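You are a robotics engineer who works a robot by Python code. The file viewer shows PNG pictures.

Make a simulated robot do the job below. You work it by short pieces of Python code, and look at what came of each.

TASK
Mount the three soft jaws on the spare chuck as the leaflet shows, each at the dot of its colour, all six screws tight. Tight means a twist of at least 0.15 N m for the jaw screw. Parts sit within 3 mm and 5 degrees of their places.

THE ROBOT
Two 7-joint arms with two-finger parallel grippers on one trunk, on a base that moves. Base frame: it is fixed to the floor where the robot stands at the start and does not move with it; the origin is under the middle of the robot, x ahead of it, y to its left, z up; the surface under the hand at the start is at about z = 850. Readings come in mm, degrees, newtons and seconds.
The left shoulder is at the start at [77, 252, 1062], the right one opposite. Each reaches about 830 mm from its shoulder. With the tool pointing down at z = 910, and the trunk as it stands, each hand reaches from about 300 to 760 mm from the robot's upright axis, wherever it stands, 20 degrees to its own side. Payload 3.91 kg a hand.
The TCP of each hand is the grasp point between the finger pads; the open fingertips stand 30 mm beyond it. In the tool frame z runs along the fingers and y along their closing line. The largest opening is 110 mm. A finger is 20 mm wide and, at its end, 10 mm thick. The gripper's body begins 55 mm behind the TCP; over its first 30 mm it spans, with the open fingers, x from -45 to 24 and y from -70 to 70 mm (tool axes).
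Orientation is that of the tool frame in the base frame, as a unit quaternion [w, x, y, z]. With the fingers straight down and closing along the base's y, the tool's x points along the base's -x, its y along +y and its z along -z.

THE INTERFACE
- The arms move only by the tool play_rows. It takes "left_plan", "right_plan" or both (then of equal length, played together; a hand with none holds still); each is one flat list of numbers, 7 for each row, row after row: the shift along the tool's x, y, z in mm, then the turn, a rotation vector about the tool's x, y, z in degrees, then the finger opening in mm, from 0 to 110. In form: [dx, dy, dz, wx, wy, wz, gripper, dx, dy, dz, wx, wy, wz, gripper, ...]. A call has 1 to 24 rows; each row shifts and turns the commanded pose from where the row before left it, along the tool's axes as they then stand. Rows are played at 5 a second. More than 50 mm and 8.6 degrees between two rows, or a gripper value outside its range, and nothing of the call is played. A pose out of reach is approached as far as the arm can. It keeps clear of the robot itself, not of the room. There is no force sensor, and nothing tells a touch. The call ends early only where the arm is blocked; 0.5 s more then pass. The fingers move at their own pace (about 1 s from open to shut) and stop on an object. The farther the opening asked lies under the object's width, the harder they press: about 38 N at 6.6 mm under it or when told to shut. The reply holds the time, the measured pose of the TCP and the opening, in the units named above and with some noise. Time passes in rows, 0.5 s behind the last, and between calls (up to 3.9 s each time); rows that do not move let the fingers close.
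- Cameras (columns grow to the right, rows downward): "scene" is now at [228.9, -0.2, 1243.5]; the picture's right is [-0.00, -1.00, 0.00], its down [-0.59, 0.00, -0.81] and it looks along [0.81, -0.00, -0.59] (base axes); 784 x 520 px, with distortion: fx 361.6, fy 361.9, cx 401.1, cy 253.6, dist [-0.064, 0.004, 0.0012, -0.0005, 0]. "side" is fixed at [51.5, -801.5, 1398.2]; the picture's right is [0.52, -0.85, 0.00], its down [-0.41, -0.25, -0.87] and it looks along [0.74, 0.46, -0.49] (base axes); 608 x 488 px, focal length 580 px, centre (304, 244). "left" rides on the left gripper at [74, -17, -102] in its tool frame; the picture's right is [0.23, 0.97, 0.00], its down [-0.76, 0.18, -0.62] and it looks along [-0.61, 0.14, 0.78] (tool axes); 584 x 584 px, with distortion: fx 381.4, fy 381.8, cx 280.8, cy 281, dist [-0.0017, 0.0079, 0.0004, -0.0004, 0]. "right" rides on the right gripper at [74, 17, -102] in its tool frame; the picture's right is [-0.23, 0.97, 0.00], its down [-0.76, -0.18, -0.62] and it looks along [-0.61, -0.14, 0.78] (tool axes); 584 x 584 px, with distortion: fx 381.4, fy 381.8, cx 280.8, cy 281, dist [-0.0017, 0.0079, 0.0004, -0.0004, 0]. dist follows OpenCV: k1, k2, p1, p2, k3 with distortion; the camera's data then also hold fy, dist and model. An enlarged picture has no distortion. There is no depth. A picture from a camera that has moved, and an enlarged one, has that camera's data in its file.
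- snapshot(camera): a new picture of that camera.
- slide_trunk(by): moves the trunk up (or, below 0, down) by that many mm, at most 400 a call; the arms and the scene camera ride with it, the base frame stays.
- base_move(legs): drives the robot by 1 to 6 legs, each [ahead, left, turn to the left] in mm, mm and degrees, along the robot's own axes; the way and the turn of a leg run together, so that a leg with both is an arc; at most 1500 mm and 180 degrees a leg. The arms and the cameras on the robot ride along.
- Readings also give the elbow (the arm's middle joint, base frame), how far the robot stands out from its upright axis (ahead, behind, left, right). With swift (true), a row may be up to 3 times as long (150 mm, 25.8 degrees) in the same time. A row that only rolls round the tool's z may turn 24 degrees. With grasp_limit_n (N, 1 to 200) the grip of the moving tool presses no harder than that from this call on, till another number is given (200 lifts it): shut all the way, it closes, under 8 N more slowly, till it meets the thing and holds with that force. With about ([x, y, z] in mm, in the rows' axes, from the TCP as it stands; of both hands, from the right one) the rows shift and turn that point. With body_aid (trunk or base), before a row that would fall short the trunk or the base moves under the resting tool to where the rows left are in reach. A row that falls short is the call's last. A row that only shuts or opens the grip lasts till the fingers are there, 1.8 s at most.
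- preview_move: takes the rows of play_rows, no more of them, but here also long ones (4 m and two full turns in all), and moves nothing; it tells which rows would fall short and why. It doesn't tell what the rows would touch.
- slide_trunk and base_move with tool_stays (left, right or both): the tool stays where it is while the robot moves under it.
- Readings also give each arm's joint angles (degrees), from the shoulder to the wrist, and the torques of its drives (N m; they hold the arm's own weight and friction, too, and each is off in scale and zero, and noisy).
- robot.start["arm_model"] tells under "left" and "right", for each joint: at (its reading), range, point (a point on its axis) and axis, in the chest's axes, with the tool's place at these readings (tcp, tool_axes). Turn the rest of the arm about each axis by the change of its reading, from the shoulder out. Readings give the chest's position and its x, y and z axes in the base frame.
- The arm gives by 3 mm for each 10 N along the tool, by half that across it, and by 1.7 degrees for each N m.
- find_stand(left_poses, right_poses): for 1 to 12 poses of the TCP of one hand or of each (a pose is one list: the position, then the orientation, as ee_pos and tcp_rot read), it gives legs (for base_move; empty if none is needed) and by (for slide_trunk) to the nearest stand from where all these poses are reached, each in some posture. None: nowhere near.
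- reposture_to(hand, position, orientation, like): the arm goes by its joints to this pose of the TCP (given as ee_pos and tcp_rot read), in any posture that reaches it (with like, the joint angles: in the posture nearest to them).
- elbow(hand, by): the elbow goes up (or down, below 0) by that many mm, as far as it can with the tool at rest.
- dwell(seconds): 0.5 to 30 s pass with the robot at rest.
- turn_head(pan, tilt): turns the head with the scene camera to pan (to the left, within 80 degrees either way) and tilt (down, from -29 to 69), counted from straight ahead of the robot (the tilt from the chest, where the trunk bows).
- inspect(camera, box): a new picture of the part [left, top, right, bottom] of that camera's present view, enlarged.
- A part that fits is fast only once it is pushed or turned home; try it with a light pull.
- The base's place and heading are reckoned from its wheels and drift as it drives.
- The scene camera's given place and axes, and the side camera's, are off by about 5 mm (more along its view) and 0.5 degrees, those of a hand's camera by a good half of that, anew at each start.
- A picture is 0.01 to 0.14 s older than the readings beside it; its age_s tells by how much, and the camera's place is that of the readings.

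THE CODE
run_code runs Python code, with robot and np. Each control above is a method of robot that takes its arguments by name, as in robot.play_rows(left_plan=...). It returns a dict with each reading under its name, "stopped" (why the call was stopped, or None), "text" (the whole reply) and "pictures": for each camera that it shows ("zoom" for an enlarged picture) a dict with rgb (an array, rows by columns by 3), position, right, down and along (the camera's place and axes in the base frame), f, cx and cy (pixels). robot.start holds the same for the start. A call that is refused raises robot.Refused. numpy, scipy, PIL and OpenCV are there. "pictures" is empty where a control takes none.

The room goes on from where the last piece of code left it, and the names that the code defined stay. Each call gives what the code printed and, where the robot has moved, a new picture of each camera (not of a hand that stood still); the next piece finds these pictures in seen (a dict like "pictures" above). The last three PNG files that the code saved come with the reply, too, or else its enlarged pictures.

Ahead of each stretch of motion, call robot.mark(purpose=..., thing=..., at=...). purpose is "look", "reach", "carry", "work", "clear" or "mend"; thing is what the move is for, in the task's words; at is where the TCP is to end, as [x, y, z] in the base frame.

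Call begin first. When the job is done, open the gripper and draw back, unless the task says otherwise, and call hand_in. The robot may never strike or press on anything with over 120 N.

Request:
begin()

```text
The code runs in /workdir/runs/start0.
clock: 0.0
left_ee_pos: [559.0, 264.8, 1062.8]
left_tcp_rot: [0.0, 0.0, 1.0, 0.0]
left_finger_gap: 110.2
left_joint angles: [132.6, 39.8, -72.1, 83.2, 95.6, -115.2, 46.0]
left_joint torques: [16.51, -3.75, 6.21, -0.74, -0.24, -0.03, 0.11]
left_elbow: [346.4, 442.5, 1122.9]
right_ee_pos: [343.9, -122.7, 1046.2]
right_tcp_rot: [0.0, 0.0, 1.0, 0.0]
right_finger_gap: 110.2
right_joint angles: [125.4, 29.6, -57.4, 126.1, -66.0, 115.2, -77.3]
right_joint torques: [18.51, -0.15, 4.88, -3.79, -0.11, -0.06, -0.06]
right_elbow: [377.3, -393.0, 1093.0]
trunk travel left (down, up): [-325.0, 189.0]
robot x, y, heading: [1.1, -0.0, 0.1]
stands out: [612.0, 311.0, 519.0, 469.0]
chest position: [59.8, 0.2, 1073.4]
chest axes: [[0.8457, 0.0, -0.5337], [0.0, 1.0, 0.0], [0.5337, 0.0, 0.8457]]
head pan, tilt: [-0.2, 36.3]
at 0 s; pictures: scene, right, left, side
```

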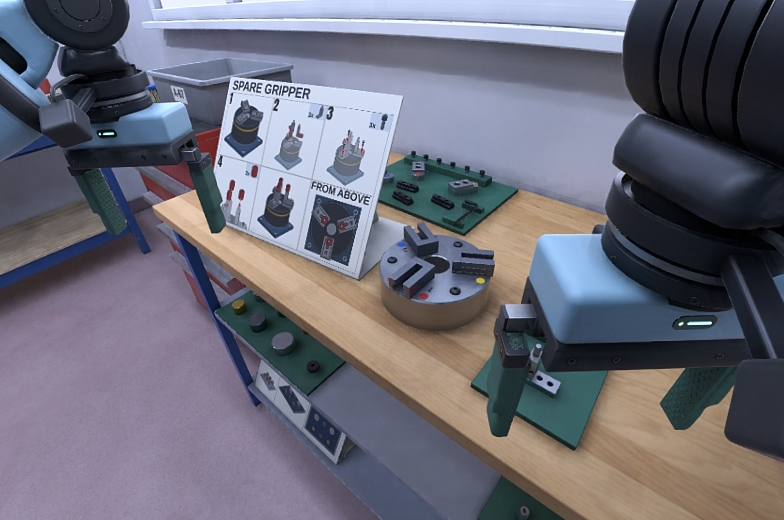

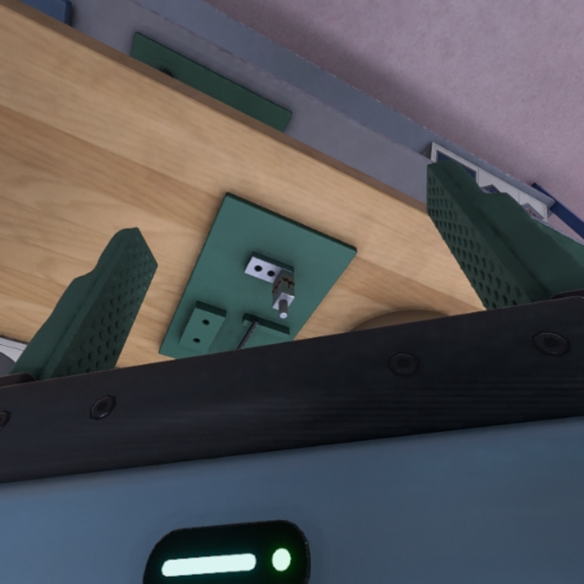

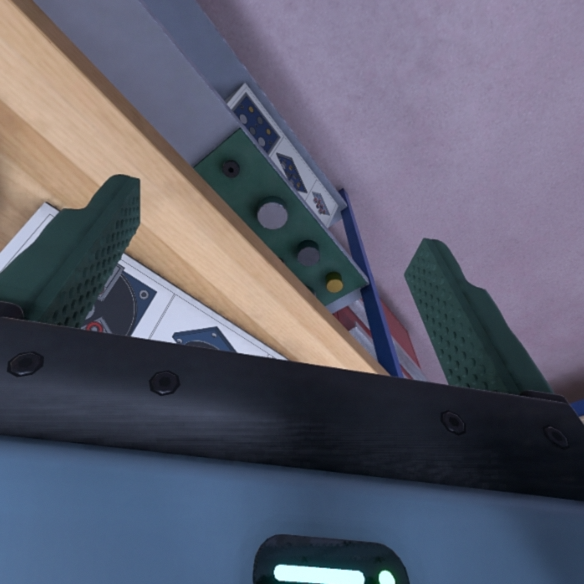

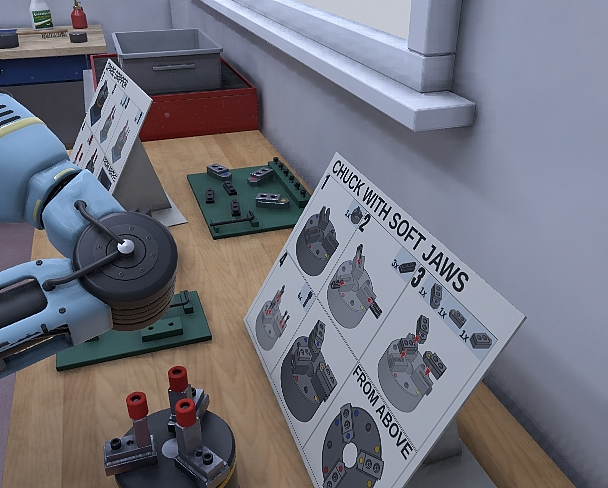

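```python
from PIL import Image
import cv2, os
print(os.getcwd())
def save(p,name):
    Image.fromarray(p['rgb']).save(name)
def insp(cam,box,name):
    r=robot.inspect(camera=cam,box=box)
    p=r['pictures']['zoom']; save(p,name); return p
z1=insp('side',[240,140,540,488],'a.png')
z2=insp('side',[180,150,320,250],'b.png')
z3=insp('scene',[360,140,530,340],'c.png')
print({k:v for k,v in z1.items() if k!='rgb'}, z1['rgb'].shape)
print(robot.start.keys())
print(robot.start['arm_model'])
```

```text
/workdir/runs/start0
{'position': array([  51.5, -801.5, 1398.2]), 'right': array([ 0.5238, -0.8519,  0.    ]), 'down': array([-0.4134, -0.2542, -0.8744]), 'along': array([ 0.7448,  0.458 , -0.4853]), 'f': 813.2, 'cx': 183.4, 'cy': 145.8, 'age_s': 0.062} (488, 608, 3)
dict_keys(['stopped', 'text', 'clock', 'left_ee_pos', 'left_tcp_rot', 'left_finger_gap', 'left_joint angles', 'left_joint torques', 'left_elbow', 'right_ee_pos', 'right_tcp_rot', 'right_finger_gap', 'right_joint angles', 'right_joint torques', 'right_elbow', 'trunk travel left (down, up)', 'robot x, y, heading', 'stands out', 'chest position', 'chest axes', 'head pan, tilt', 'pictures', 'arm_model'])
{'left': {'at': [132.56, 39.76, -72.06, 83.23, 95.58, -115.17, 45.98], 'range': [[-66.0, 170.0], [-23.0, 147.0], [-147.0, 147.0], [2.0, 144.0], [-164.0, 164.0], [-115.0, 115.0], [-172.0, 172.0]], 'point': [[20.0, 182.0, 0.0], [20.0, 252.0, 0.0], [76.5, 315.9, 51.9], [215.6, 442.9, 192.2], [261.6, 400.6, 273.8], [325.3, 264.6, 419.0], [354.7, 264.6, 372.5]], 'axis': [[0.0, -1.0, 0.0], [-0.6764, 0.0, 0.7365], [-0.5662, -0.6396, -0.5199], [0.7886, -0.2367, -0.5675], [-0.305, 0.6508, -0.6953], [-0.6081, -0.6949, -0.3838], [-0.5336, 0.0, 0.8457]], 'slides': [False, False, False, False, False, False, False], 'tcp': [426.7,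 264.6, 258.3], 'tool_axes': [[-0.8457, -0.0001, -0.5336], [-0.0001, 1.0, 0.0], [0.5336, 0.0, -0.8457]]}, 'right': {'at': [125.42, 29.65, -57.42, 126.08, -65.97, 115.16, -77.32], 'range': [[-66.0, 170.0], [-23.0, 147.0], [-147.0, 147.0], [2.0, 144.0], [-164.0, 164.0], [-115.0, 115.0], [-172.0, 172.0]], 'point': [[20.0, -182.0, 0.0], [20.0, -252.0, 0.0], [90.7, -301.4, 50.3], [256.5, -394.7, 188.0], [235.4, -306.9, 237.2], [152.9, -122.4, 290.1], [182.3, -122.4, 243.6]], 'axis': [[0.0, -1.0, 0.0], [0.5796, 0.0, -0.8149], [0.7082, -0.4947, 0.5037], [-0.7055, -0.468, 0.5323], [-0.3948, 0.8832, 0.2532], [-0.8248, -0.2193, -0.5211], [0.5341, -0.0002, -0.8454]], 'slides': [False, False, False, False, False, False, False], 'tcp': [254.4, -122.5, 129.4], 'tool_axes': [[-0.8454, 0.0002, -0.5341], [0.0003, 1.0, -0.0001], [0.5341, -0.0002, -0.8454]]}}
at 0 s; pictures: a.png, b.png, c.png
```

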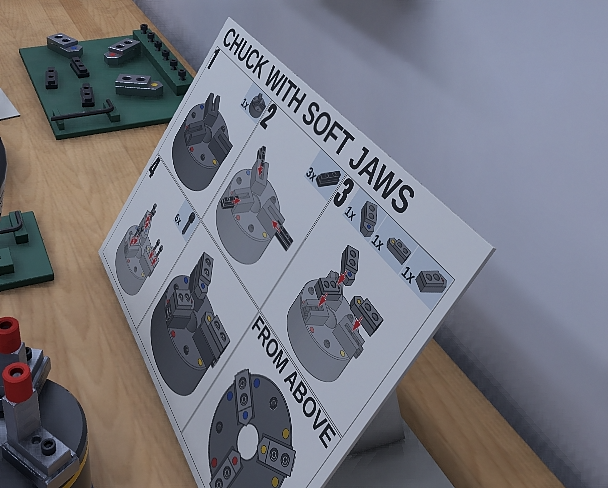

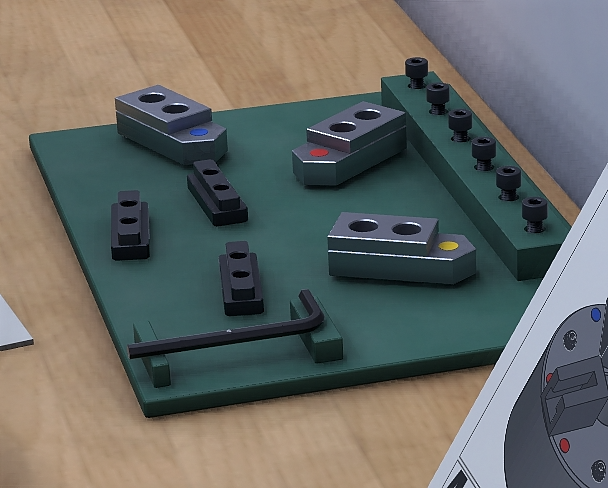

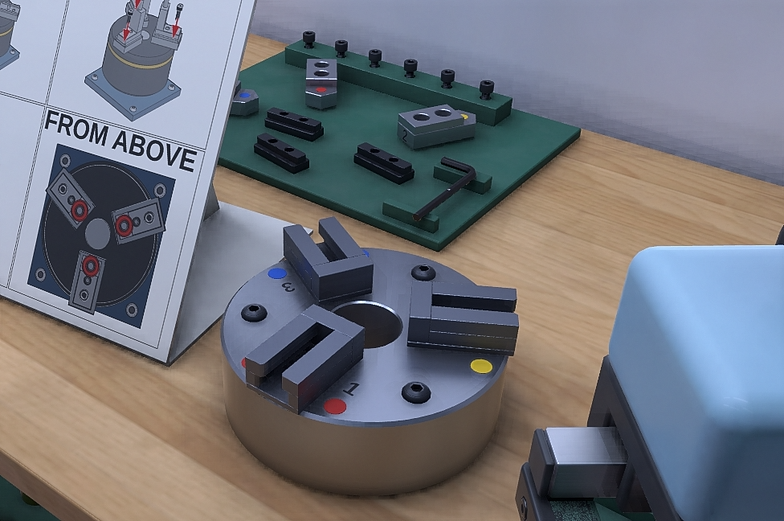

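```python
z1=insp('side',[300,225,420,345],'a.png')
z2=insp('side',[370,260,500,420],'b.png')
z3=insp('side',[300,385,420,488],'c.png')
```

```text
at 0 s; pictures: a.png, b.png, c.png
```

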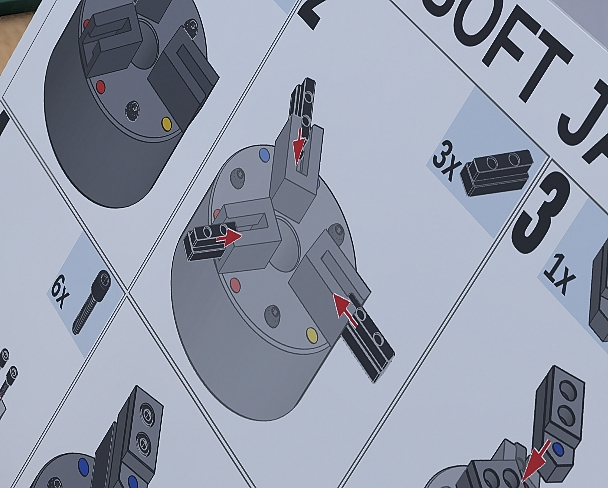

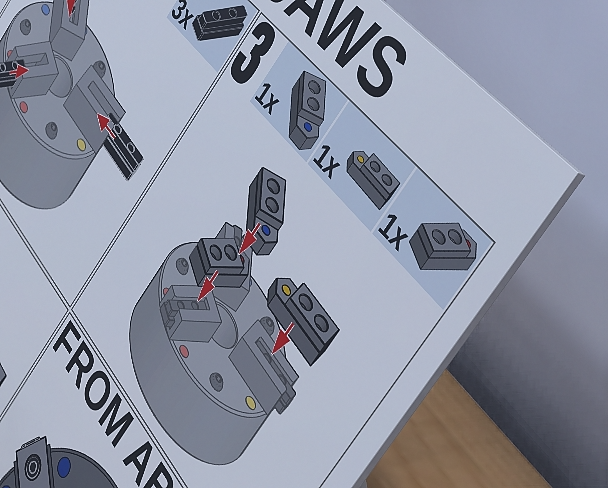

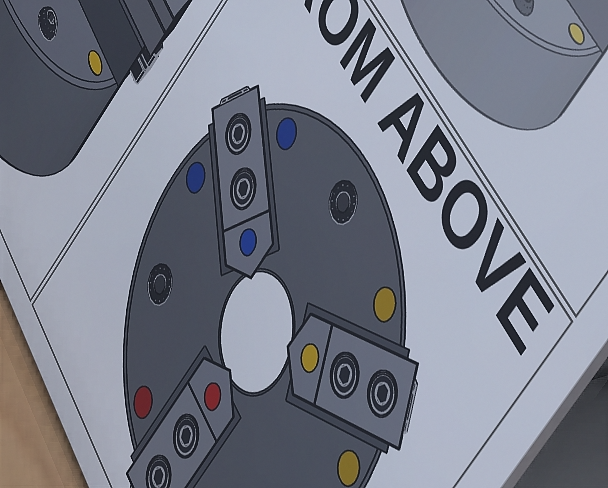

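```python
z1=insp('side',[245,260,345,360],'a.png')
z2=insp('side',[265,310,365,430],'b.png')
z3=insp('scene',[375,215,505,305],'c.png')
```

```text
at 0 s; pictures: a.png, b.png, c.png
```

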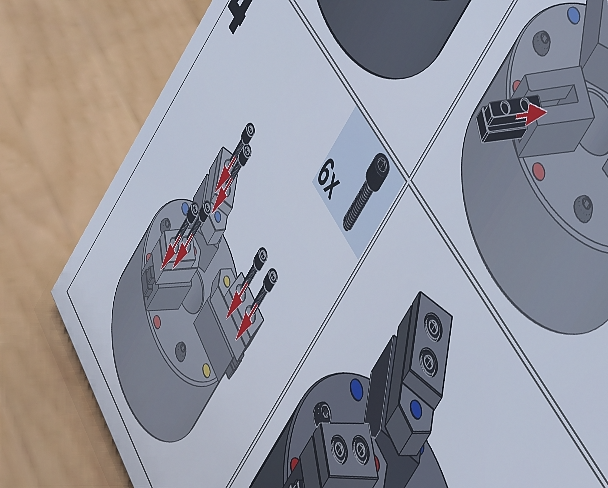

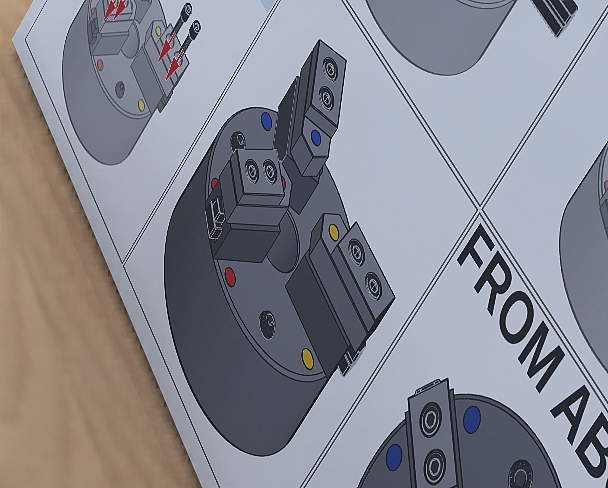

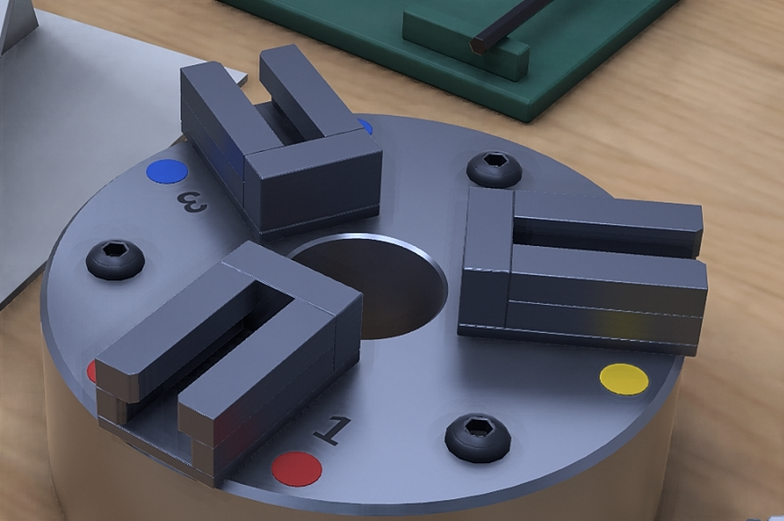

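```python
from scipy.spatial.transform import Rotation as R
np.set_printoptions(precision=2,suppress=True,linewidth=160)
S0=robot.start['pictures']
for k,p in S0.items(): print(k,{a:b for a,b in p.items() if a!='rgb'})
def Kof(p):
    return np.array([[p['f'],0,p['cx']],[0,p.get('fy',p['f']),p['cy']],[0,0,1.]])
def Rof(p):
    return np.array([p['right'],p['down'],p['along']],float).T
def ray(p,uv):
    uv=np.array(uv,float).reshape(-1,1,2)
    d=np.array(p['dist'],float) if p.get('dist') is not None else np.zeros(5)
    n=cv2.undistortPoints(uv,Kof(p),d).reshape(-1,2)
    v=np.c_[n,np.ones(len(n))]@Rof(p).T
    v/=np.linalg.norm(v,axis=1)[:,None]
    return v if len(v)>1 else v[0]
def onz(p,uv,z):
    v=ray(p,uv); o=np.array(p['position'],float)
    t=(z-o[2])/v[...,2]
    return o+v*np.asarray(t)[...,None]
def proj(p,X):
    X=np.array(X,float).reshape(-1,3)
    c=(X-np.array(p['position']))@Rof(p)
    x=c[:,0]/c[:,2]; y=c[:,1]/c[:,2]
    if p.get('dist') is not None:
        k1,k2,p1,p2,k3=p['dist']; r2=x*x+y*y; s=1+k1*r2+k2*r2*r2+k3*r2**3
        x,y=x*s+2*p1*x*y+p2*(r2+2*x*x), y*s+p1*(r2+2*y*y)+2*p2*x*y
    o=np.c_[p['f']*x+p['cx'],p.get('fy',p['f'])*y+p['cy']]
    return o if len(o)>1 else o[0]
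def tri(obs):
    A=np.zeros((3,3));b=np.zeros(3)
    for p,uv in obs:
        v=ray(p,uv);M=np.eye(3)-np.outer(v,v);A+=M;b+=M@np.array(p['position'])
    X=np.linalg.solve(A,b)
    res=[np.linalg.norm(np.cross(X-np.array(p['position']),ray(p,uv))) for p,uv in obs]
    return X,np.array(res)
def ortho(p,x0,x1,y0,y1,z,s):
    xs=np.arange(x1,x0,-1/s); ys=np.arange(y1,y0,-1/s)
    X,Y=np.meshgrid(xs,ys,indexing='ij')
    uv=proj(p,np.c_[X.ravel(),Y.ravel(),np.full(X.size,z)]).reshape(X.shape+(2,)).astype(np.float32)
    return cv2.remap(p['rgb'],uv[...,0],uv[...,1],cv2.INTER_CUBIC)
im=ortho(S0['scene'],200,1200,-700,600,850,0.8); Image.fromarray(im).save('a.png')
im=ortho(S0['side'],200,1200,-700,600,850,0.8); Image.fromarray(im).save('b.png')
print(onz(S0['scene'],[[153,207],[540,505],[577,448],[471,384],[519,189],[465,235]],850))
print(onz(S0['side'],[[57,368],[212,338],[212,238],[187,176]],850))
```

```text
scene {'position': array([ 228.9,   -0.2, 1243.5]), 'right': array([-0., -1.,  0.]), 'down': array([-0.59,  0.  , -0.81]), 'along': array([ 0.81, -0.  , -0.59]), 'f': 361.6, 'cx': 401.1, 'cy': 253.6, 'fy': 361.9, 'dist': array([-0.06,  0.  ,  0.  , -0.  ,  0.  ]), 'model': 'radial', 'age_s': 0.018}
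right {'position': array([ 271. , -105.7, 1148.5]), 'right': array([0.23, 0.97, 0.  ]), 'down': array([ 0.76, -0.18,  0.62]), 'along': array([ 0.61, -0.14, -0.78]), 'f': 381.4, 'cx': 280.8, 'cy': 281.0, 'fy': 381.8, 'dist': array([-0.  ,  0.01,  0.  , -0.  ,  0.  ]), 'model': 'radial', 'age_s': 0.043}
left {'position': array([ 484. ,  248.2, 1167. ]), 'right': array([-0.23,  0.97,  0.  ]), 'down': array([0.76, 0.18, 0.62]), 'along': array([ 0.61,  0.14, -0.78]), 'f': 381.4, 'cx': 280.8, 'cy': 281.0, 'fy': 381.8, 'dist': array([-0.  ,  0.01,  0.  , -0.  ,  0.  ]), 'model': 'radial', 'age_s': 0.039}
side {'position': array([  51.5, -801.5, 1398.2]), 'right': array([ 0.52, -0.85,  0.  ]), 'down': array([-0.41, -0.25, -0.87]), 'along': array([ 0.74,  0.46, -0.49]), 'f': 579.9, 'cx': 304.0, 'cy': 244.0, 'age_s': 0.062}
[[ 948.42  572.54  850.  ]
 [ 354.74 -134.74  850.  ]
 [ 408.63 -191.35  850.  ]
 [ 490.75  -87.75  850.  ]
 [1030.79 -292.22  850.  ]
 [ 825.54 -128.42  850.  ]]
[[ 404.83 -176.46  850.  ]
 [ 571.42 -318.95  850.  ]
 [ 818.09 -115.71  850.  ]
 [1036.28  143.31  850.  ]]
at 0 s; pictures: a.png, b.png
```

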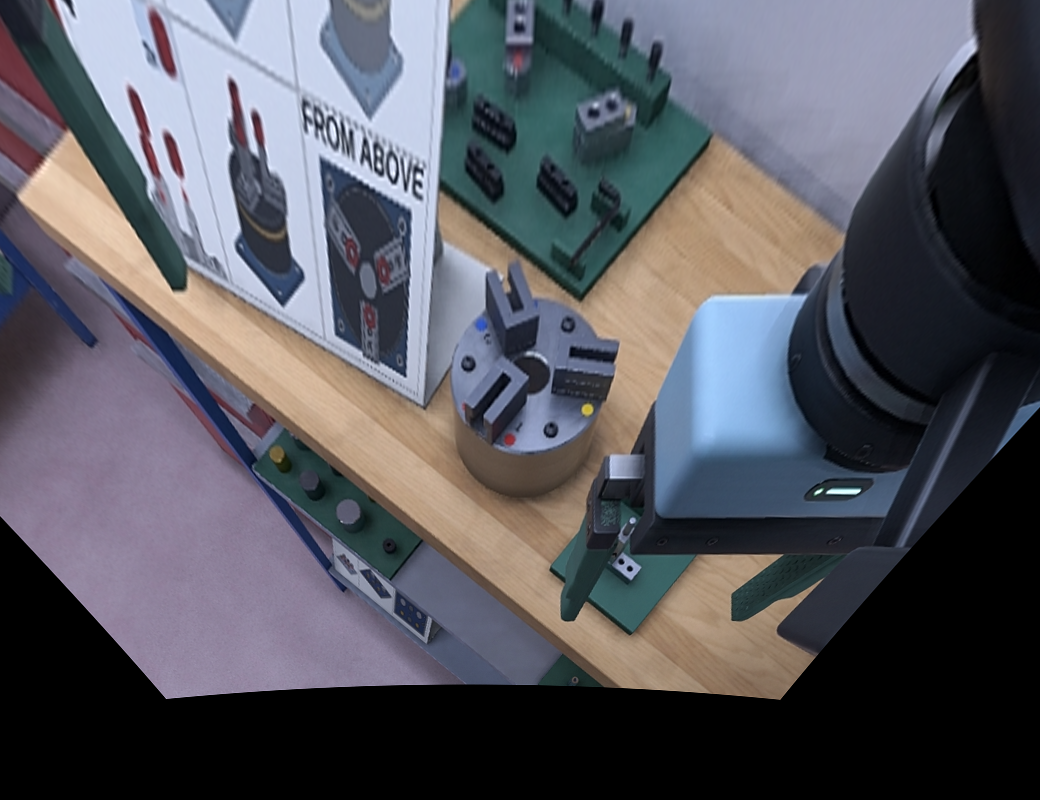

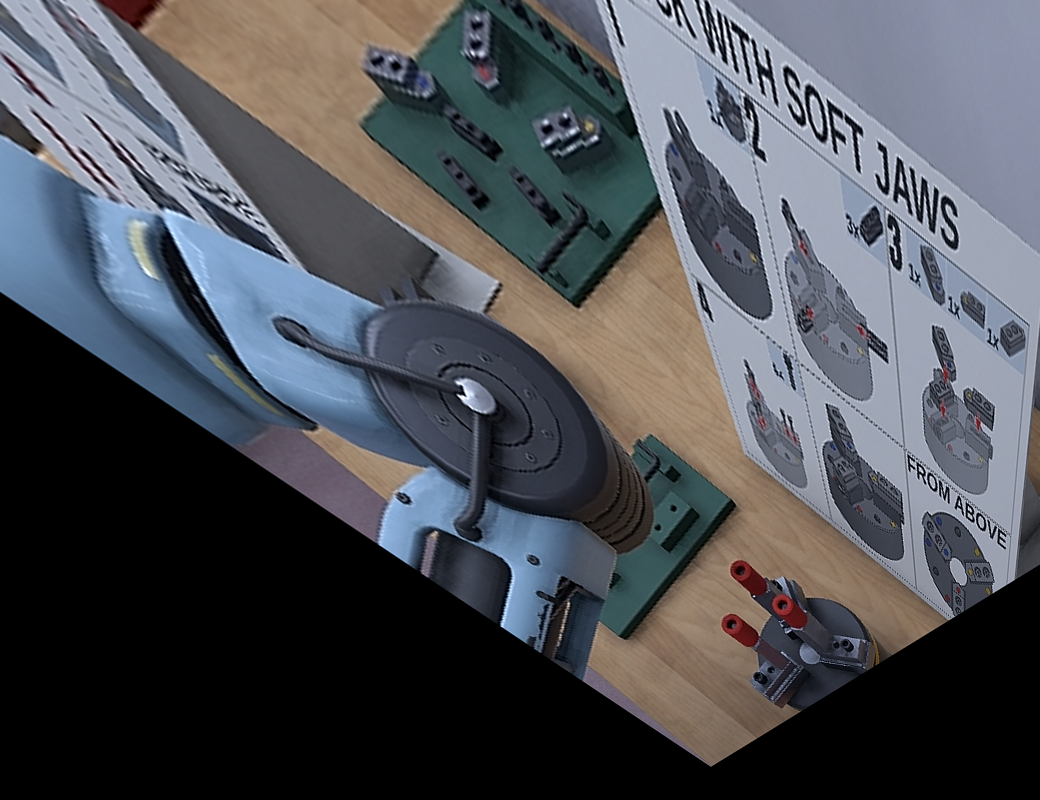

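```python
Z={}
Z['sc_parts']=insp('scene',[380,145,500,225],'a.png')
Z['sd_a']=insp('side',[195,155,275,219],'b.png')
Z['sd_b']=insp('side',[240,152,320,216],'c.png')
Z['sc_chuck']=z3
for k,p in Z.items(): print(k,p['f'],p['cx'],p['cy'])
```

```text
sc_parts 2314.6 139.5 703.4
sd_a 4407.5 828.4 677.2
sd_b 4407.5 486.4 700.0
sc_chuck 2078.3 166.3 223.3
at 0 s; pictures: a.png, b.png, c.png
```

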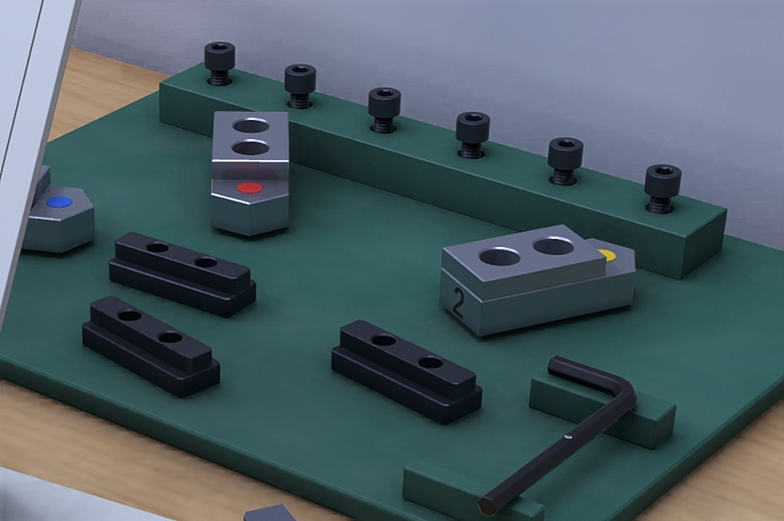

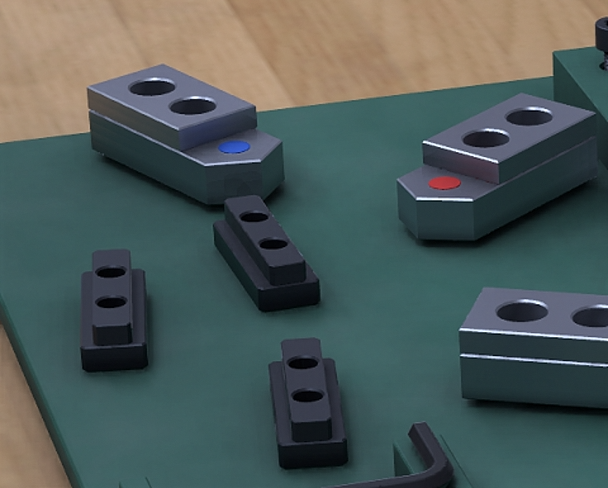

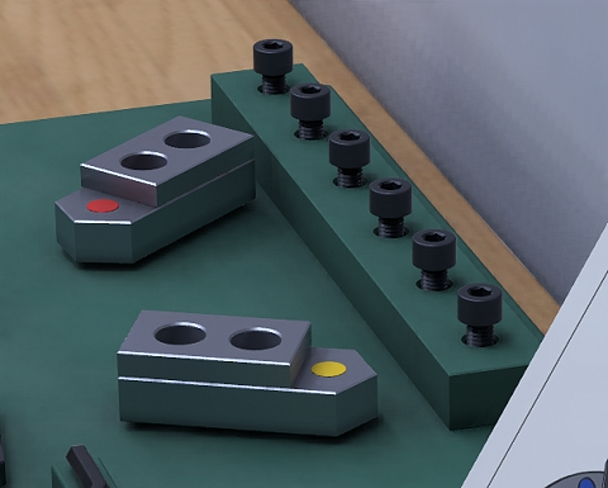

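```python
Z['sd_key']=insp('side',[200,190,275,250],'a.png')
z=insp('side',[375,325,450,400],'b.png')
Z['sc_key']=insp('scene',[435,170,505,235],'c.png')
```

```text
at 0 s; pictures: a.png, b.png, c.png
```

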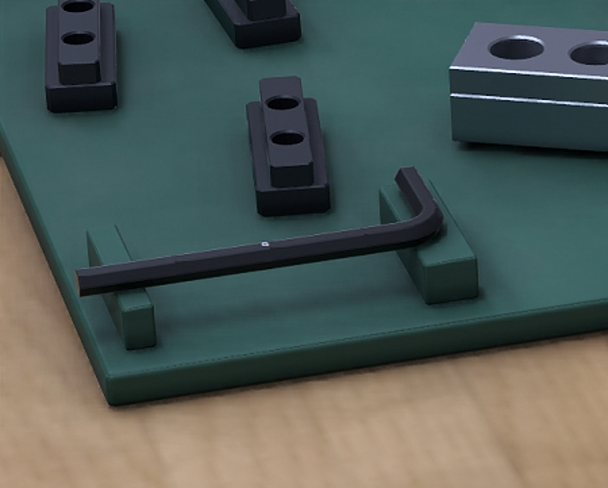

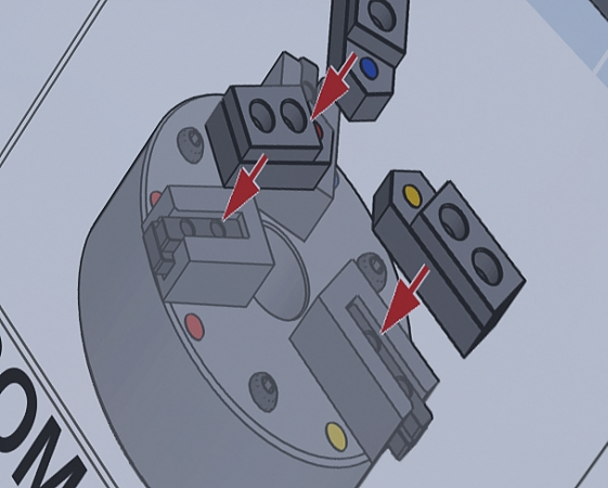

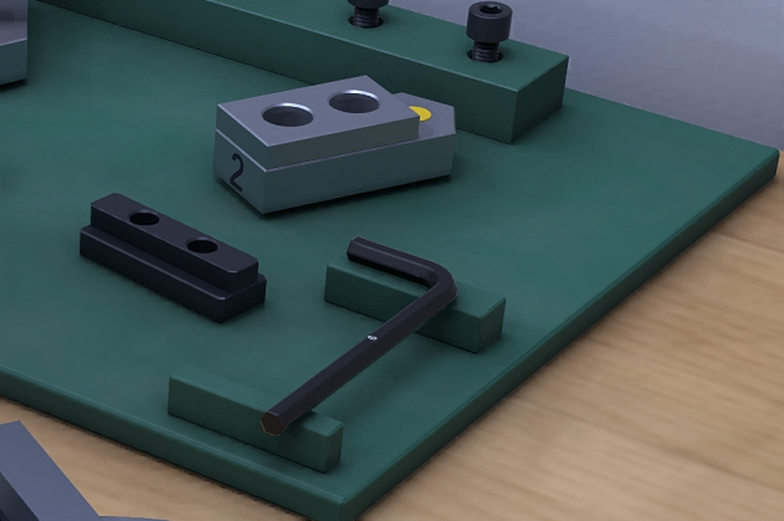

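```python
sc,sa,sb,sk=Z['sc_parts'],Z['sd_a'],Z['sd_b'],Z['sd_key']
C={}
for i,(a,b) in enumerate(zip([(219,47),(300,69),(385,92),(473,117),(566,142),(663,169)],[(272,45),(310,89),(349,135),(390,184),(434,236),(479,290)])): C['s%d'%i]=[(sc,a),(sb,b)]
C['r_rear']=[(sc,(251,125)),(sb,(186,140))];C['r_front']=[(sc,(249,148)),(sb,(143,161))];C['r_dot']=[(sc,(249,188)),(sb,(102,205))]
C['y_rear']=[(sc,(499,257)),(sb,(181,333))];C['y_front']=[(sc,(553,245)),(sb,(255,339))]
C['b_dot']=[(sc,(59,202)),(sa,(234,147))]
C['nA1']=[(sc,(157,247)),(sa,(253,216))];C['nA2']=[(sc,(206,262)),(sa,(273,243))]
C['nB1']=[(sc,(129,315)),(sa,(111,272))];C['nB2']=[(sc,(170,337)),(sa,(111,302))]
C['nC1']=[(sc,(383,340)),(sa,(302,363))];C['nC2']=[(sc,(430,362)),(sa,(307,396))]
C['k_long']=[(sc,(487,507)),(sk,(80,282))];C['k_short']=[(sc,(553,364)),(sk,(405,175))]
C['k_dot']=[(sc,(569,436)),(sk,(265,244))]
C['mat_top']=[(Z['sc_key'],(345,499)),(sk,(108,376))]
C['rack_top']=[(sc,(685,237)),(sb,(449,375))];C['rack_bot']=[(sc,(680,279)),(sb,(449,429))]
C['rack_top2']=[(sc,(160,82)),(sb,(211,74))]
C['y_c1']=[(sc,(484,279)),(sb,(118,352))];C['y_c2']=[(sc,(443,248)),(sb,(140,311))];C['y_c3']=[(sc,(606,258)),(sb,(293,360))];C['y_c4']=[(sc,(567,225)),(sb,(310,321))]
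C['y_bot']=[(sc,(481,336)),(sb,(120,421))]
P0={}
for k,o in C.items():
    X,r=tri(o);P0[k]=X;print(k,X,r)
```

```text
s0 [1164.23  -35.98  892.68] [0.86 0.86]
s1 [1138.14  -68.09  892.95] [1.12 1.12]
s2 [1111.48 -100.25  893.48] [1.36 1.36]
s3 [1085.31 -132.07  893.5 ] [1.54 1.54]
s4 [1059.19 -164.18  893.72] [1.98 1.98]
s5 [1032.76 -195.99  894.01] [2.19 2.19]
r_rear [1099.97  -46.86  884.55] [1.34 1.34]
r_front [1079.15  -45.2   884.05] [1.05 1.05]
r_dot [1058.05  -44.54  876.78] [1.07 1.07]
y_rear [ 979.74 -129.44  884.64] [1.59 1.59]
y_front [ 987.43 -149.63  885.09] [2.05 2.05]
b_dot [1046.59   27.85  876.58] [0.8 0.8]
nA1 [1009.19   -8.92  875.36] [1.06 1.06]
nA2 [996.38 -26.51 875.36] [1.18 1.18]
nB1 [955.08   1.28 875.08] [1.21 1.21]
nB2 [938.26 -12.72 875.22] [1.25 1.25]
nC1 [934.51 -85.07 875.41] [1.71 1.71]
nC2 [918.26 -99.36 875.45] [1.87 1.87]
k_long [ 825.87 -106.92  875.7 ] [1.63 1.63]
k_short [ 914.8  -139.84  876.58] [1.79 1.79]
k_dot [ 861.27 -136.72  879.36] [2.15 2.15]
mat_top [ 813.7  -124.55  861.03] [2.41 2.41]
rack_top [1007.84 -201.47  878.52] [2.12 2.12]
rack_bot [1007.23 -201.81  862.06] [2.13 2.13]
rack_top2 [1164.13  -11.54  877.78] [0.77 0.77]
y_c1 [ 960.18 -121.73  885.07] [2.13 2.13]
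y_c2 [ 986.51 -110.41  884.67] [1.82 1.82]
y_c3 [ 980.05 -167.28  884.63] [1.06 1.06]
y_c4 [1004.15 -157.08  885.54] [1.62 1.62]
y_bot [ 958.84 -122.35  864.1 ] [1.89 1.89]
at 0 s; pictures: none, as the robot has not moved
```

```python
def quat(Rm):
    q=R.from_matrix(Rm).as_quat(); return [q[3],q[0],q[1],q[2]]
def Rq(q): return R.from_quat([q[1],q[2],q[3],q[0]]).as_matrix()
def Rz(a): return R.from_euler('z',a,degrees=True).as_matrix()
def Ry(a): return R.from_euler('y',a,degrees=True).as_matrix()
def Rx(a): return R.from_euler('x',a,degrees=True).as_matrix()
RD=np.diag([-1.,1,-1])
def down(yaw,tilt=0):
    # yaw: direction in which the hand camera looks (tool -x); tilt>0: fingers lean that way too
    return Rz(yaw)@Ry(-tilt)@RD
print(down(0,30))
def pose(p,Rm): return [float(x) for x in p]+[float(x) for x in quat(Rm)]
for nm,ps in {'chuck':[pose([660,-55,980],down(-40))],
  'nuts':[pose([1000,-15,890],down(50)),pose([925,-90,890],down(40))],
  'screws':[pose([1164,-36,910],down(-40)),pose([1033,-196,910],down(-40))],
  'screws30':[pose([1164,-36,910],down(-10,30)),pose([1033,-196,910],down(-10,30))],
  'all':[pose([660,-55,980],down(-40)),pose([1164,-36,910],down(-40)),pose([1033,-196,910],down(-40))]}.items():
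    for h in ('left','right'):
        try:
            r=robot.find_stand(**{h+'_poses':ps}); print(nm,h,r['text'])
        except Exception as e: print(nm,h,e)
```

```text
[[-0.87  0.    0.5 ]
 [ 0.    1.    0.  ]
 [-0.5   0.   -0.87]]
chuck left legs: [[75.0, -75.0, 0.0], [0.0, 0.0, -15.0]]
by: 0.0
chuck right legs: [[150.0, 75.0, 0.0]]
by: 0.0
nuts left legs: [[300.0, 225.0, 0.0], [0.0, 0.0, -60.0]]
by: -100.0
nuts right legs: [[300.0, 225.0, 0.0], [0.0, 0.0, 30.0]]
by: 0.0
screws left legs: [[375.0, 300.0, 0.0], [0.0, 0.0, -90.0]]
by: 0.0
screws right legs: [[375.0, 300.0, 0.0], [0.0, 0.0, 60.0]]
by: 0.0
screws30 left legs: [[375.0, 300.0, 0.0], [0.0, 0.0, -90.0]]
by: 0.0
screws30 right legs: [[375.0, 300.0, 0.0], [0.0, 0.0, 30.0]]
by: 0.0
all left legs: [[375.0, 300.0, 0.0], [0.0, 0.0, -90.0]]
by: 0.0
all right legs: [[375.0, 300.0, 0.0], [0.0, 0.0, 60.0]]
by: 0.0
at 0 s; pictures: scene, side
```

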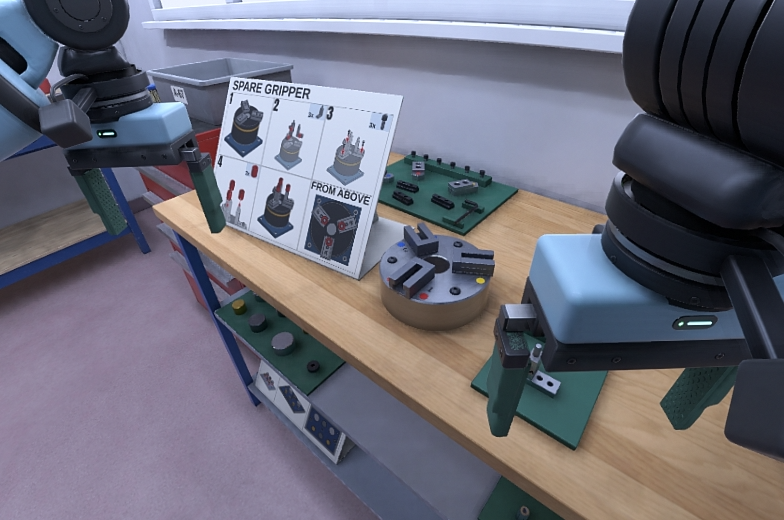

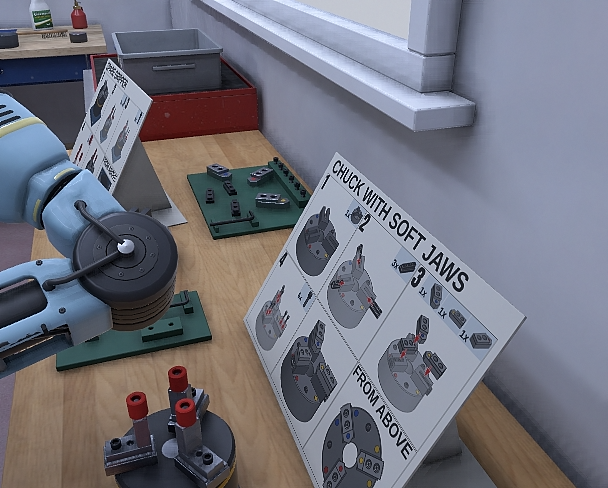

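```python
nn=np.array([0.770,-0.638,0]);nn/=np.linalg.norm(nn);tt=np.array([-nn[1],nn[0],0])
def uv(X): X=np.array(X); return np.stack([X@nn,X@tt,X[...,2]],-1)
s,d=S0['scene'],S0['side']
for nm,a,b in [('L top right',(403,95),(152,98)),('L top left',(232,76),(109,59)),('L base back',(408,227),(187,222))]:
    X,r=tri([(s,a),(d,b)]);print(nm,X,uv(X),r)
print('L bot',uv(onz(s,[(358,277),(215,222)],855)))
print('edge',uv(onz(s,[(153,207),(350,353),(560,512)],855)))
print('wall foot',uv(onz(s,[(519,187),(604,215),(392,152)],855)),uv(onz(d,[(260,130),(480,375),(585,485)],855)))
print('R leaflet bottom',uv(onz(d,[(244,319),(311,487)],855)))
# right leaflet top by assuming the same height
Xl,_=tri([(s,(403,95)),(d,(152,98))])
print('R top',uv(onz(d,[(335,152),(526,317)],Xl[2])))
# sill: front top edge line
def plane(p,a,b):
    n=np.cross(ray(p,a),ray(p,b));n/=np.linalg.norm(n);return n,n@p['position']
n1,d1=plane(s,(143,21),(620,36))
for px in [(415,106),(300,45),(415,131)]:
    v=ray(d,px);t=(d1-n1@d['position'])/(n1@v);print('sill',uv(d['position']+t*v))
for k in P0: print(k,uv(P0[k]))
print('gripper asm',uv(onz(d,[(180,367),(137,394),(186,402)],1000)),uv(onz(d,[(170,448)],920)))
z=insp('scene',[370,215,505,335],'a.png');Z['sc_chuck2']=z
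```

```text
L top right [ 812.12   -4.88 1115.16] [ 628.46  514.39 1115.16] [0.36 0.36]
L top left [1023.2   343.58 1111.71] [ 568.68  917.39 1111.71] [0.27 0.27]
L base back [856.83 -16.31 845.63] [670.18 534.12 845.63] [2.89 2.89]
L bot [[487.5  495.31 855.  ]
 [422.28 854.6  855.  ]]
edge [[ 362.62 1034.54  855.  ]
 [ 369.54  392.73  855.  ]
 [ 362.75  105.21  855.  ]]
wall foot [[980.34 433.71 855.  ]
 [974.94 230.86 855.  ]
 [958.4  824.92 855.  ]] [[ 967.26 1049.44  855.  ]
 [ 975.36  -86.    855.  ]
 [ 983.2  -276.47  855.  ]]
R leaflet bottom [[ 699.12  143.47  855.  ]
 [ 695.99 -181.6   855.  ]]
R top [[ 842.33  137.28 1115.16]
 [ 847.74 -276.8  1115.16]]
sill [ 907.27   39.93 1200.57]
sill [ 908.11  489.89 1196.75]
sill [ 854.13  -58.11 1204.57]
s0 [919.44 715.1  892.68]
s1 [919.84 673.72 892.95]
s2 [919.82 631.95 893.48]
s3 [919.97 590.75 893.5 ]
s4 [920.35 549.36 893.72]
s5 [920.29 508.   894.01]
r_rear [876.89 665.72 884.55]
r_front [859.8  653.71 884.05]
r_dot [843.14 640.76 876.78]
y_rear [837.   525.41 884.64]
y_front [855.81 514.78 885.09]
b_dot [788.13 689.19 876.58]
nA1 [782.79 637.02 875.36]
nA2 [784.15 615.29 875.36]
nB1 [734.62 610.34 875.08]
nB2 [730.6  588.83 875.22]
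nC1 [773.87 530.72 875.41]
nC2 [770.47 509.35 875.45]
k_long [704.16 444.59 875.7 ]
k_short [793.64 475.97 876.58]
k_dot [750.42 444.23 879.36]
mat_top [706.03 423.25 861.03]
rack_top [904.6  487.89 878.52]
rack_bot [904.34 487.23 862.06]
rack_top2 [903.77 733.85 877.78]
y_c1 [817.03 518.87 885.07]
y_c2 [830.07 544.39 884.67]
y_c3 [861.39 496.48 884.63]
y_c4 [873.44 519.71 885.54]
y_bot [816.38 517.55 864.1 ]
gripper asm [[ 578.17 -109.86 1000.  ]
 [ 533.25 -135.63 1000.  ]
 [ 576.39 -161.56 1000.  ]] [ 555.6  -137.67  920.  ]
at 0 s; pictures: a.png
```

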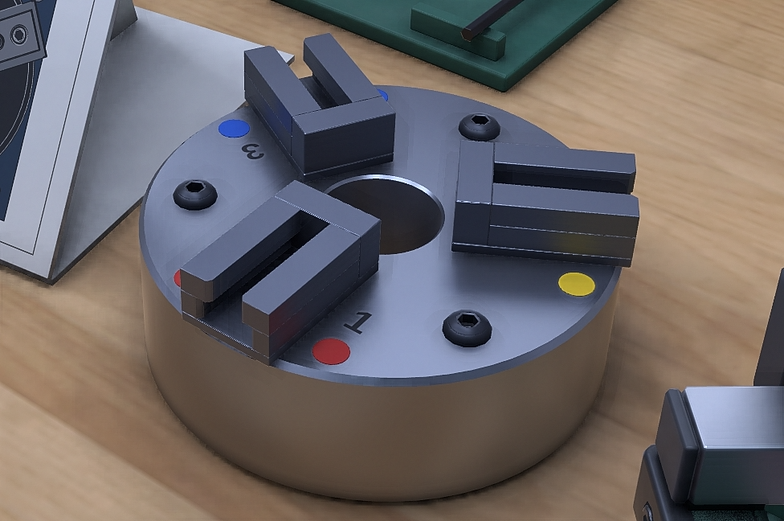

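```python
def xyz(u,v,z): return nn*u+tt*v+np.array([0,0,z])
HN=np.degrees(np.arctan2(nn[1],nn[0]));print(HN)
import time
t0=time.time()
out=set()
for u in (900,950,1000,1040):
  for v in (100,250,400,550,700):
    for h in ('right','left'):
        r=robot.find_stand(**{h+'_poses':[pose(xyz(u,v,910),down(HN))]})
        if r.get('legs') is None: print(u,v,h,None);continue
        L=np.array(r['legs']).reshape(-1,3).sum(0)
        print(u,v,h,uv(np.array([L[0],L[1],0]))[:2],'rel head',round(L[2]-HN),r['by'])
print(time.time()-t0)
r=robot.preview_move(right_plan=[-100,0,0,0,0,0,110]);print(r['text'],r.keys())
```

```text
-39.64417495714481
900 100 right [105.6  -9.9] rel head 70 0.0
900 100 left [105.6  -9.9] rel head -50 0.0
900 250 right [ 77.55 259.06] rel head 70 0.0
900 250 left [105.6  -9.9] rel head -50 0.0
900 400 right [ 87.45 364.66] rel head 70 0.0
900 400 left [ 77.55 259.06] rel head -50 0.0
900 550 right [ 97.35 470.26] rel head 70 0.0
900 550 left [ 97.35 470.26] rel head -50 0.0
900 700 right [ 97.35 470.26] rel head 70 0.0
900 700 left [ 97.35 470.26] rel head -50 0.0
950 100 right [105.6  -9.9] rel head 70 0.0
950 100 left [105.6  -9.9] rel head -50 0.0
950 250 right [ 77.55 259.06] rel head 70 0.0
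950 250 left None
950 400 right [ 87.45 364.66] rel head 70 0.0
950 400 left None
950 550 right [ 97.35 470.26] rel head 70 0.0
950 550 left None
950 700 right None
950 700 left None
1000 100 right None
1000 100 left None
1000 250 right None
1000 250 left None
1000 400 right None
1000 400 left None
1000 550 right None
1000 550 left None
1000 700 right None
1000 700 left None
1040 100 right None
1040 100 left None
1040 250 right None
1040 250 left None
1040 400 right None
1040 400 left None
1040 550 right None
1040 550 left None
1040 700 right None
1040 700 left None
14.312673091888428
every row is in reach dict_keys(['stopped', 'text', 'every row is in reach', 'pictures'])
at 0 s; pictures: scene, side
```

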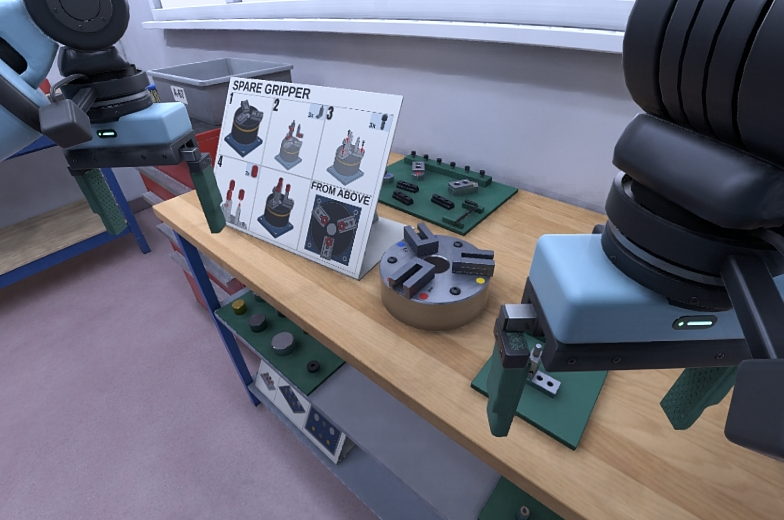

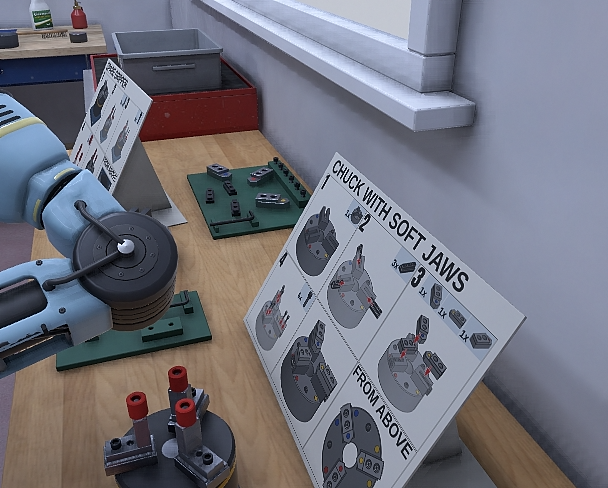

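```python
from scipy.optimize import least_squares
p=Z['sc_chuck2']
bot=[(147,385),(170,425),(215,462),(280,489),(360,501),(440,494),(520,467),(575,427),(603,385)]
top=[(141,230),(150,175),(200,120),(420,86),(500,100),(570,140),(160,295),(300,376),(380,385),(470,375),(560,338),(610,290)]
def circ(P):
    A=np.c_[2*P[:,0],2*P[:,1],np.ones(len(P))];s_=np.linalg.lstsq(A,(P[:,:2]**2).sum(1),rcond=None)[0]
    r=np.sqrt(s_[2]+s_[0]**2+s_[1]**2);return s_[:2],r,np.std(np.linalg.norm(P[:,:2]-s_[:2],axis=1))
print(circ(onz(p,bot,853)))
for z in (900,905,910,915,920): print(z,circ(onz(p,top,z)))
p=Z['sc_chuck']
J={'y':[(468,188),(464,268),(707,263),(702,206),(514,191),(512,246),(512,271)],
   'r':[(249,241),(362,292),(215,418),(96,364),(139,375),(178,396),(255,281),(295,299)],
   'b':[(259,181),(382,150),(294,44),(181,68),(220,61),(260,52)]}
for z in (935,940):
  for k,v in J.items(): print(z,k,onz(p,v,z)[:,:2].round(1).tolist())
AM=robot.start['arm_model']
def fk(h,q,full=False):
    m=AM[h];Rm=np.eye(3);t=np.zeros(3);pts=[];axs=[]
    for i in range(7):
        a=np.array(m['axis'][i]);a=a/np.linalg.norm(a);pt=np.array(m['point'][i])
        pts.append(Rm@pt+t);axs.append(Rm@a)
        th=np.radians(q[i]-m['at'][i]);Kx=np.array([[0,-a[2],a[1]],[a[2],0,-a[0]],[-a[1],a[0],0]])
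        Ri=np.eye(3)+np.sin(th)*Kx+(1-np.cos(th))*Kx@Kx
        t=t+Rm@(pt-Ri@pt);Rm=Rm@Ri
    P=Rm@np.array(m['tcp'])+t;Rt=Rm@np.array(m['tool_axes']).T
    return (P,Rt,np.array(pts),np.array(axs)) if full else (P,Rt)
Rc=np.array(robot.start['chest axes']).T;pc=np.array(robot.start['chest position'])
for h in AM:
    P,Rt,pts,axs=fk(h,AM[h]['at'],True);print(Rc@P+pc,(Rc@Rt).round(3).tolist());print(pts@Rc.T+pc)
    print(fk(h,[0,0,0,0,0,0,0],True))
```

```text
(array([662.76, -50.2 ]), np.float64(88.04577755495689), np.float64(1.0724267186583039))
900 (array([668.49, -53.55]), np.float64(87.09887449199874), np.float64(1.6209077140235633))
905 (array([662.09, -52.77]), np.float64(85.83105972501284), np.float64(1.597313715275163))
910 (array([655.69, -51.99]), np.float64(84.56324495802629), np.float64(1.5737197165267467))
915 (array([649.29, -51.22]), np.float64(83.29543019104271), np.float64(1.5501257177783438))
920 (array([642.89, -50.44]), np.float64(82.02761542406293), np.float64(1.5265317190299543))
935 y [[663.3, -78.8], [629.7, -73.8], [631.5, -133.4], [655.2, -137.1], [661.9, -90.4], [638.5, -86.7], [628.4, -85.3]]
935 r [[640.8, -21.9], [620.3, -48.2], [575.2, -12.0], [593.8, 14.9], [589.9, 5.0], [582.6, -3.8], [624.7, -22.7], [617.7, -32.0]]
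935 b [[666.6, -25.3], [680.6, -58.2], [734.0, -37.9], [721.3, -5.7], [724.9, -16.7], [729.7, -28.1]]
940 y [[656.2, -77.5], [623.2, -72.6], [625.0, -131.2], [648.3, -134.9], [654.9, -88.9], [631.9, -85.3], [622.0, -83.9]]
940 r [[634.1, -21.5], [614.0, -47.5], [569.6, -11.8], [587.9, 14.6], [584.1, 4.9], [576.9, -3.8], [618.3, -22.4], [611.4, -31.5]]
940 b [[659.5, -24.9], [673.3, -57.3], [725.8, -37.3], [713.3, -5.6], [716.9, -16.4], [721.6, -27.6]]
[ 558.51  264.8  1064.11] [[-1.0, -0.0, -0.0], [-0.0, 1.0, 0.0], [0.0, 0.0, -1.0]]
[[  76.71  182.2  1062.73]
 [  76.71  252.2  1062.73]
 [ 152.2   316.1  1076.46]
 [ 344.71  443.1  1120.88]
 [ 427.16  400.8  1165.34]
 [ 558.53  264.8  1254.14]
 [ 558.57  264.8  1199.12]]
(array([  19.99,  252.09, -829.98]), array([[-1., -0., -0.],
       [-0.,  1., -0.],
       [ 0.,  0., -1.]]), array([[  20.  ,  182.  ,    0.  ],
       [  20.  ,  252.  ,    0.  ],
       [  20.02,  252.05,  -99.85],
       [  50.08,  252.07, -332.78],
       [  20.04,  252.1 , -431.07],
       [  20.  ,  252.07, -639.97],
       [  20.04,  252.1 , -694.98]]), array([[ 0., -1.,  0.],
       [ 1.,  0.,  0.],
       [-0., -0.,  1.],
       [-0., -1., -0.],
       [ 0., -0.,  1.],
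       [-0., -1., -0.],
       [ 0.,  0.,  1.]]))
[ 344.01 -122.3  1047.06] [[-1.0, 0.0, 0.0], [0.0, 1.0, -0.0], [-0.0, -0.0, -1.0]]
[[  76.71 -181.8  1062.73]
 [  76.71 -251.8  1062.73]
 [ 163.35 -301.2  1067.53]
 [ 377.06 -394.5  1095.5 ]
 [ 385.47 -306.7  1148.37]
 [ 343.93 -122.2  1237.13]
 [ 343.98 -122.2  1182.12]]
(array([  19.86, -252.05, -830.1 ]), array([[-1., -0.,  0.],
       [-0.,  1., -0.],
       [-0., -0., -1.]]), array([[  20.  , -182.  ,    0.  ],
       [  20.  , -252.  ,    0.  ],
       [  20.02, -252.01,  -99.84],
       [  49.97, -252.  , -332.78],
       [  19.89, -251.98, -431.11],
       [  19.9 , -251.99, -640.03],
       [  19.89, -251.97, -695.04]]), array([[ 0., -1.,  0.],
       [-1.,  0., -0.],
       [ 0., -0., -1.],
       [-0., -1., -0.],
       [ 0.,  0., -1.],
       [ 0., -1., -0.],
       [ 0., -0., -1.]]))
at 0 s; pictures: none, as the robot has not moved
```

```python
Z['gl']=insp('scene',[20,40,260,240],'a.png')
Z['gr']=insp('scene',[460,200,784,460],'b.png')
Z['edge']=insp('side',[90,80,210,240],'c.png')
```

```text
at 0 s; pictures: a.png, b.png, c.png
```

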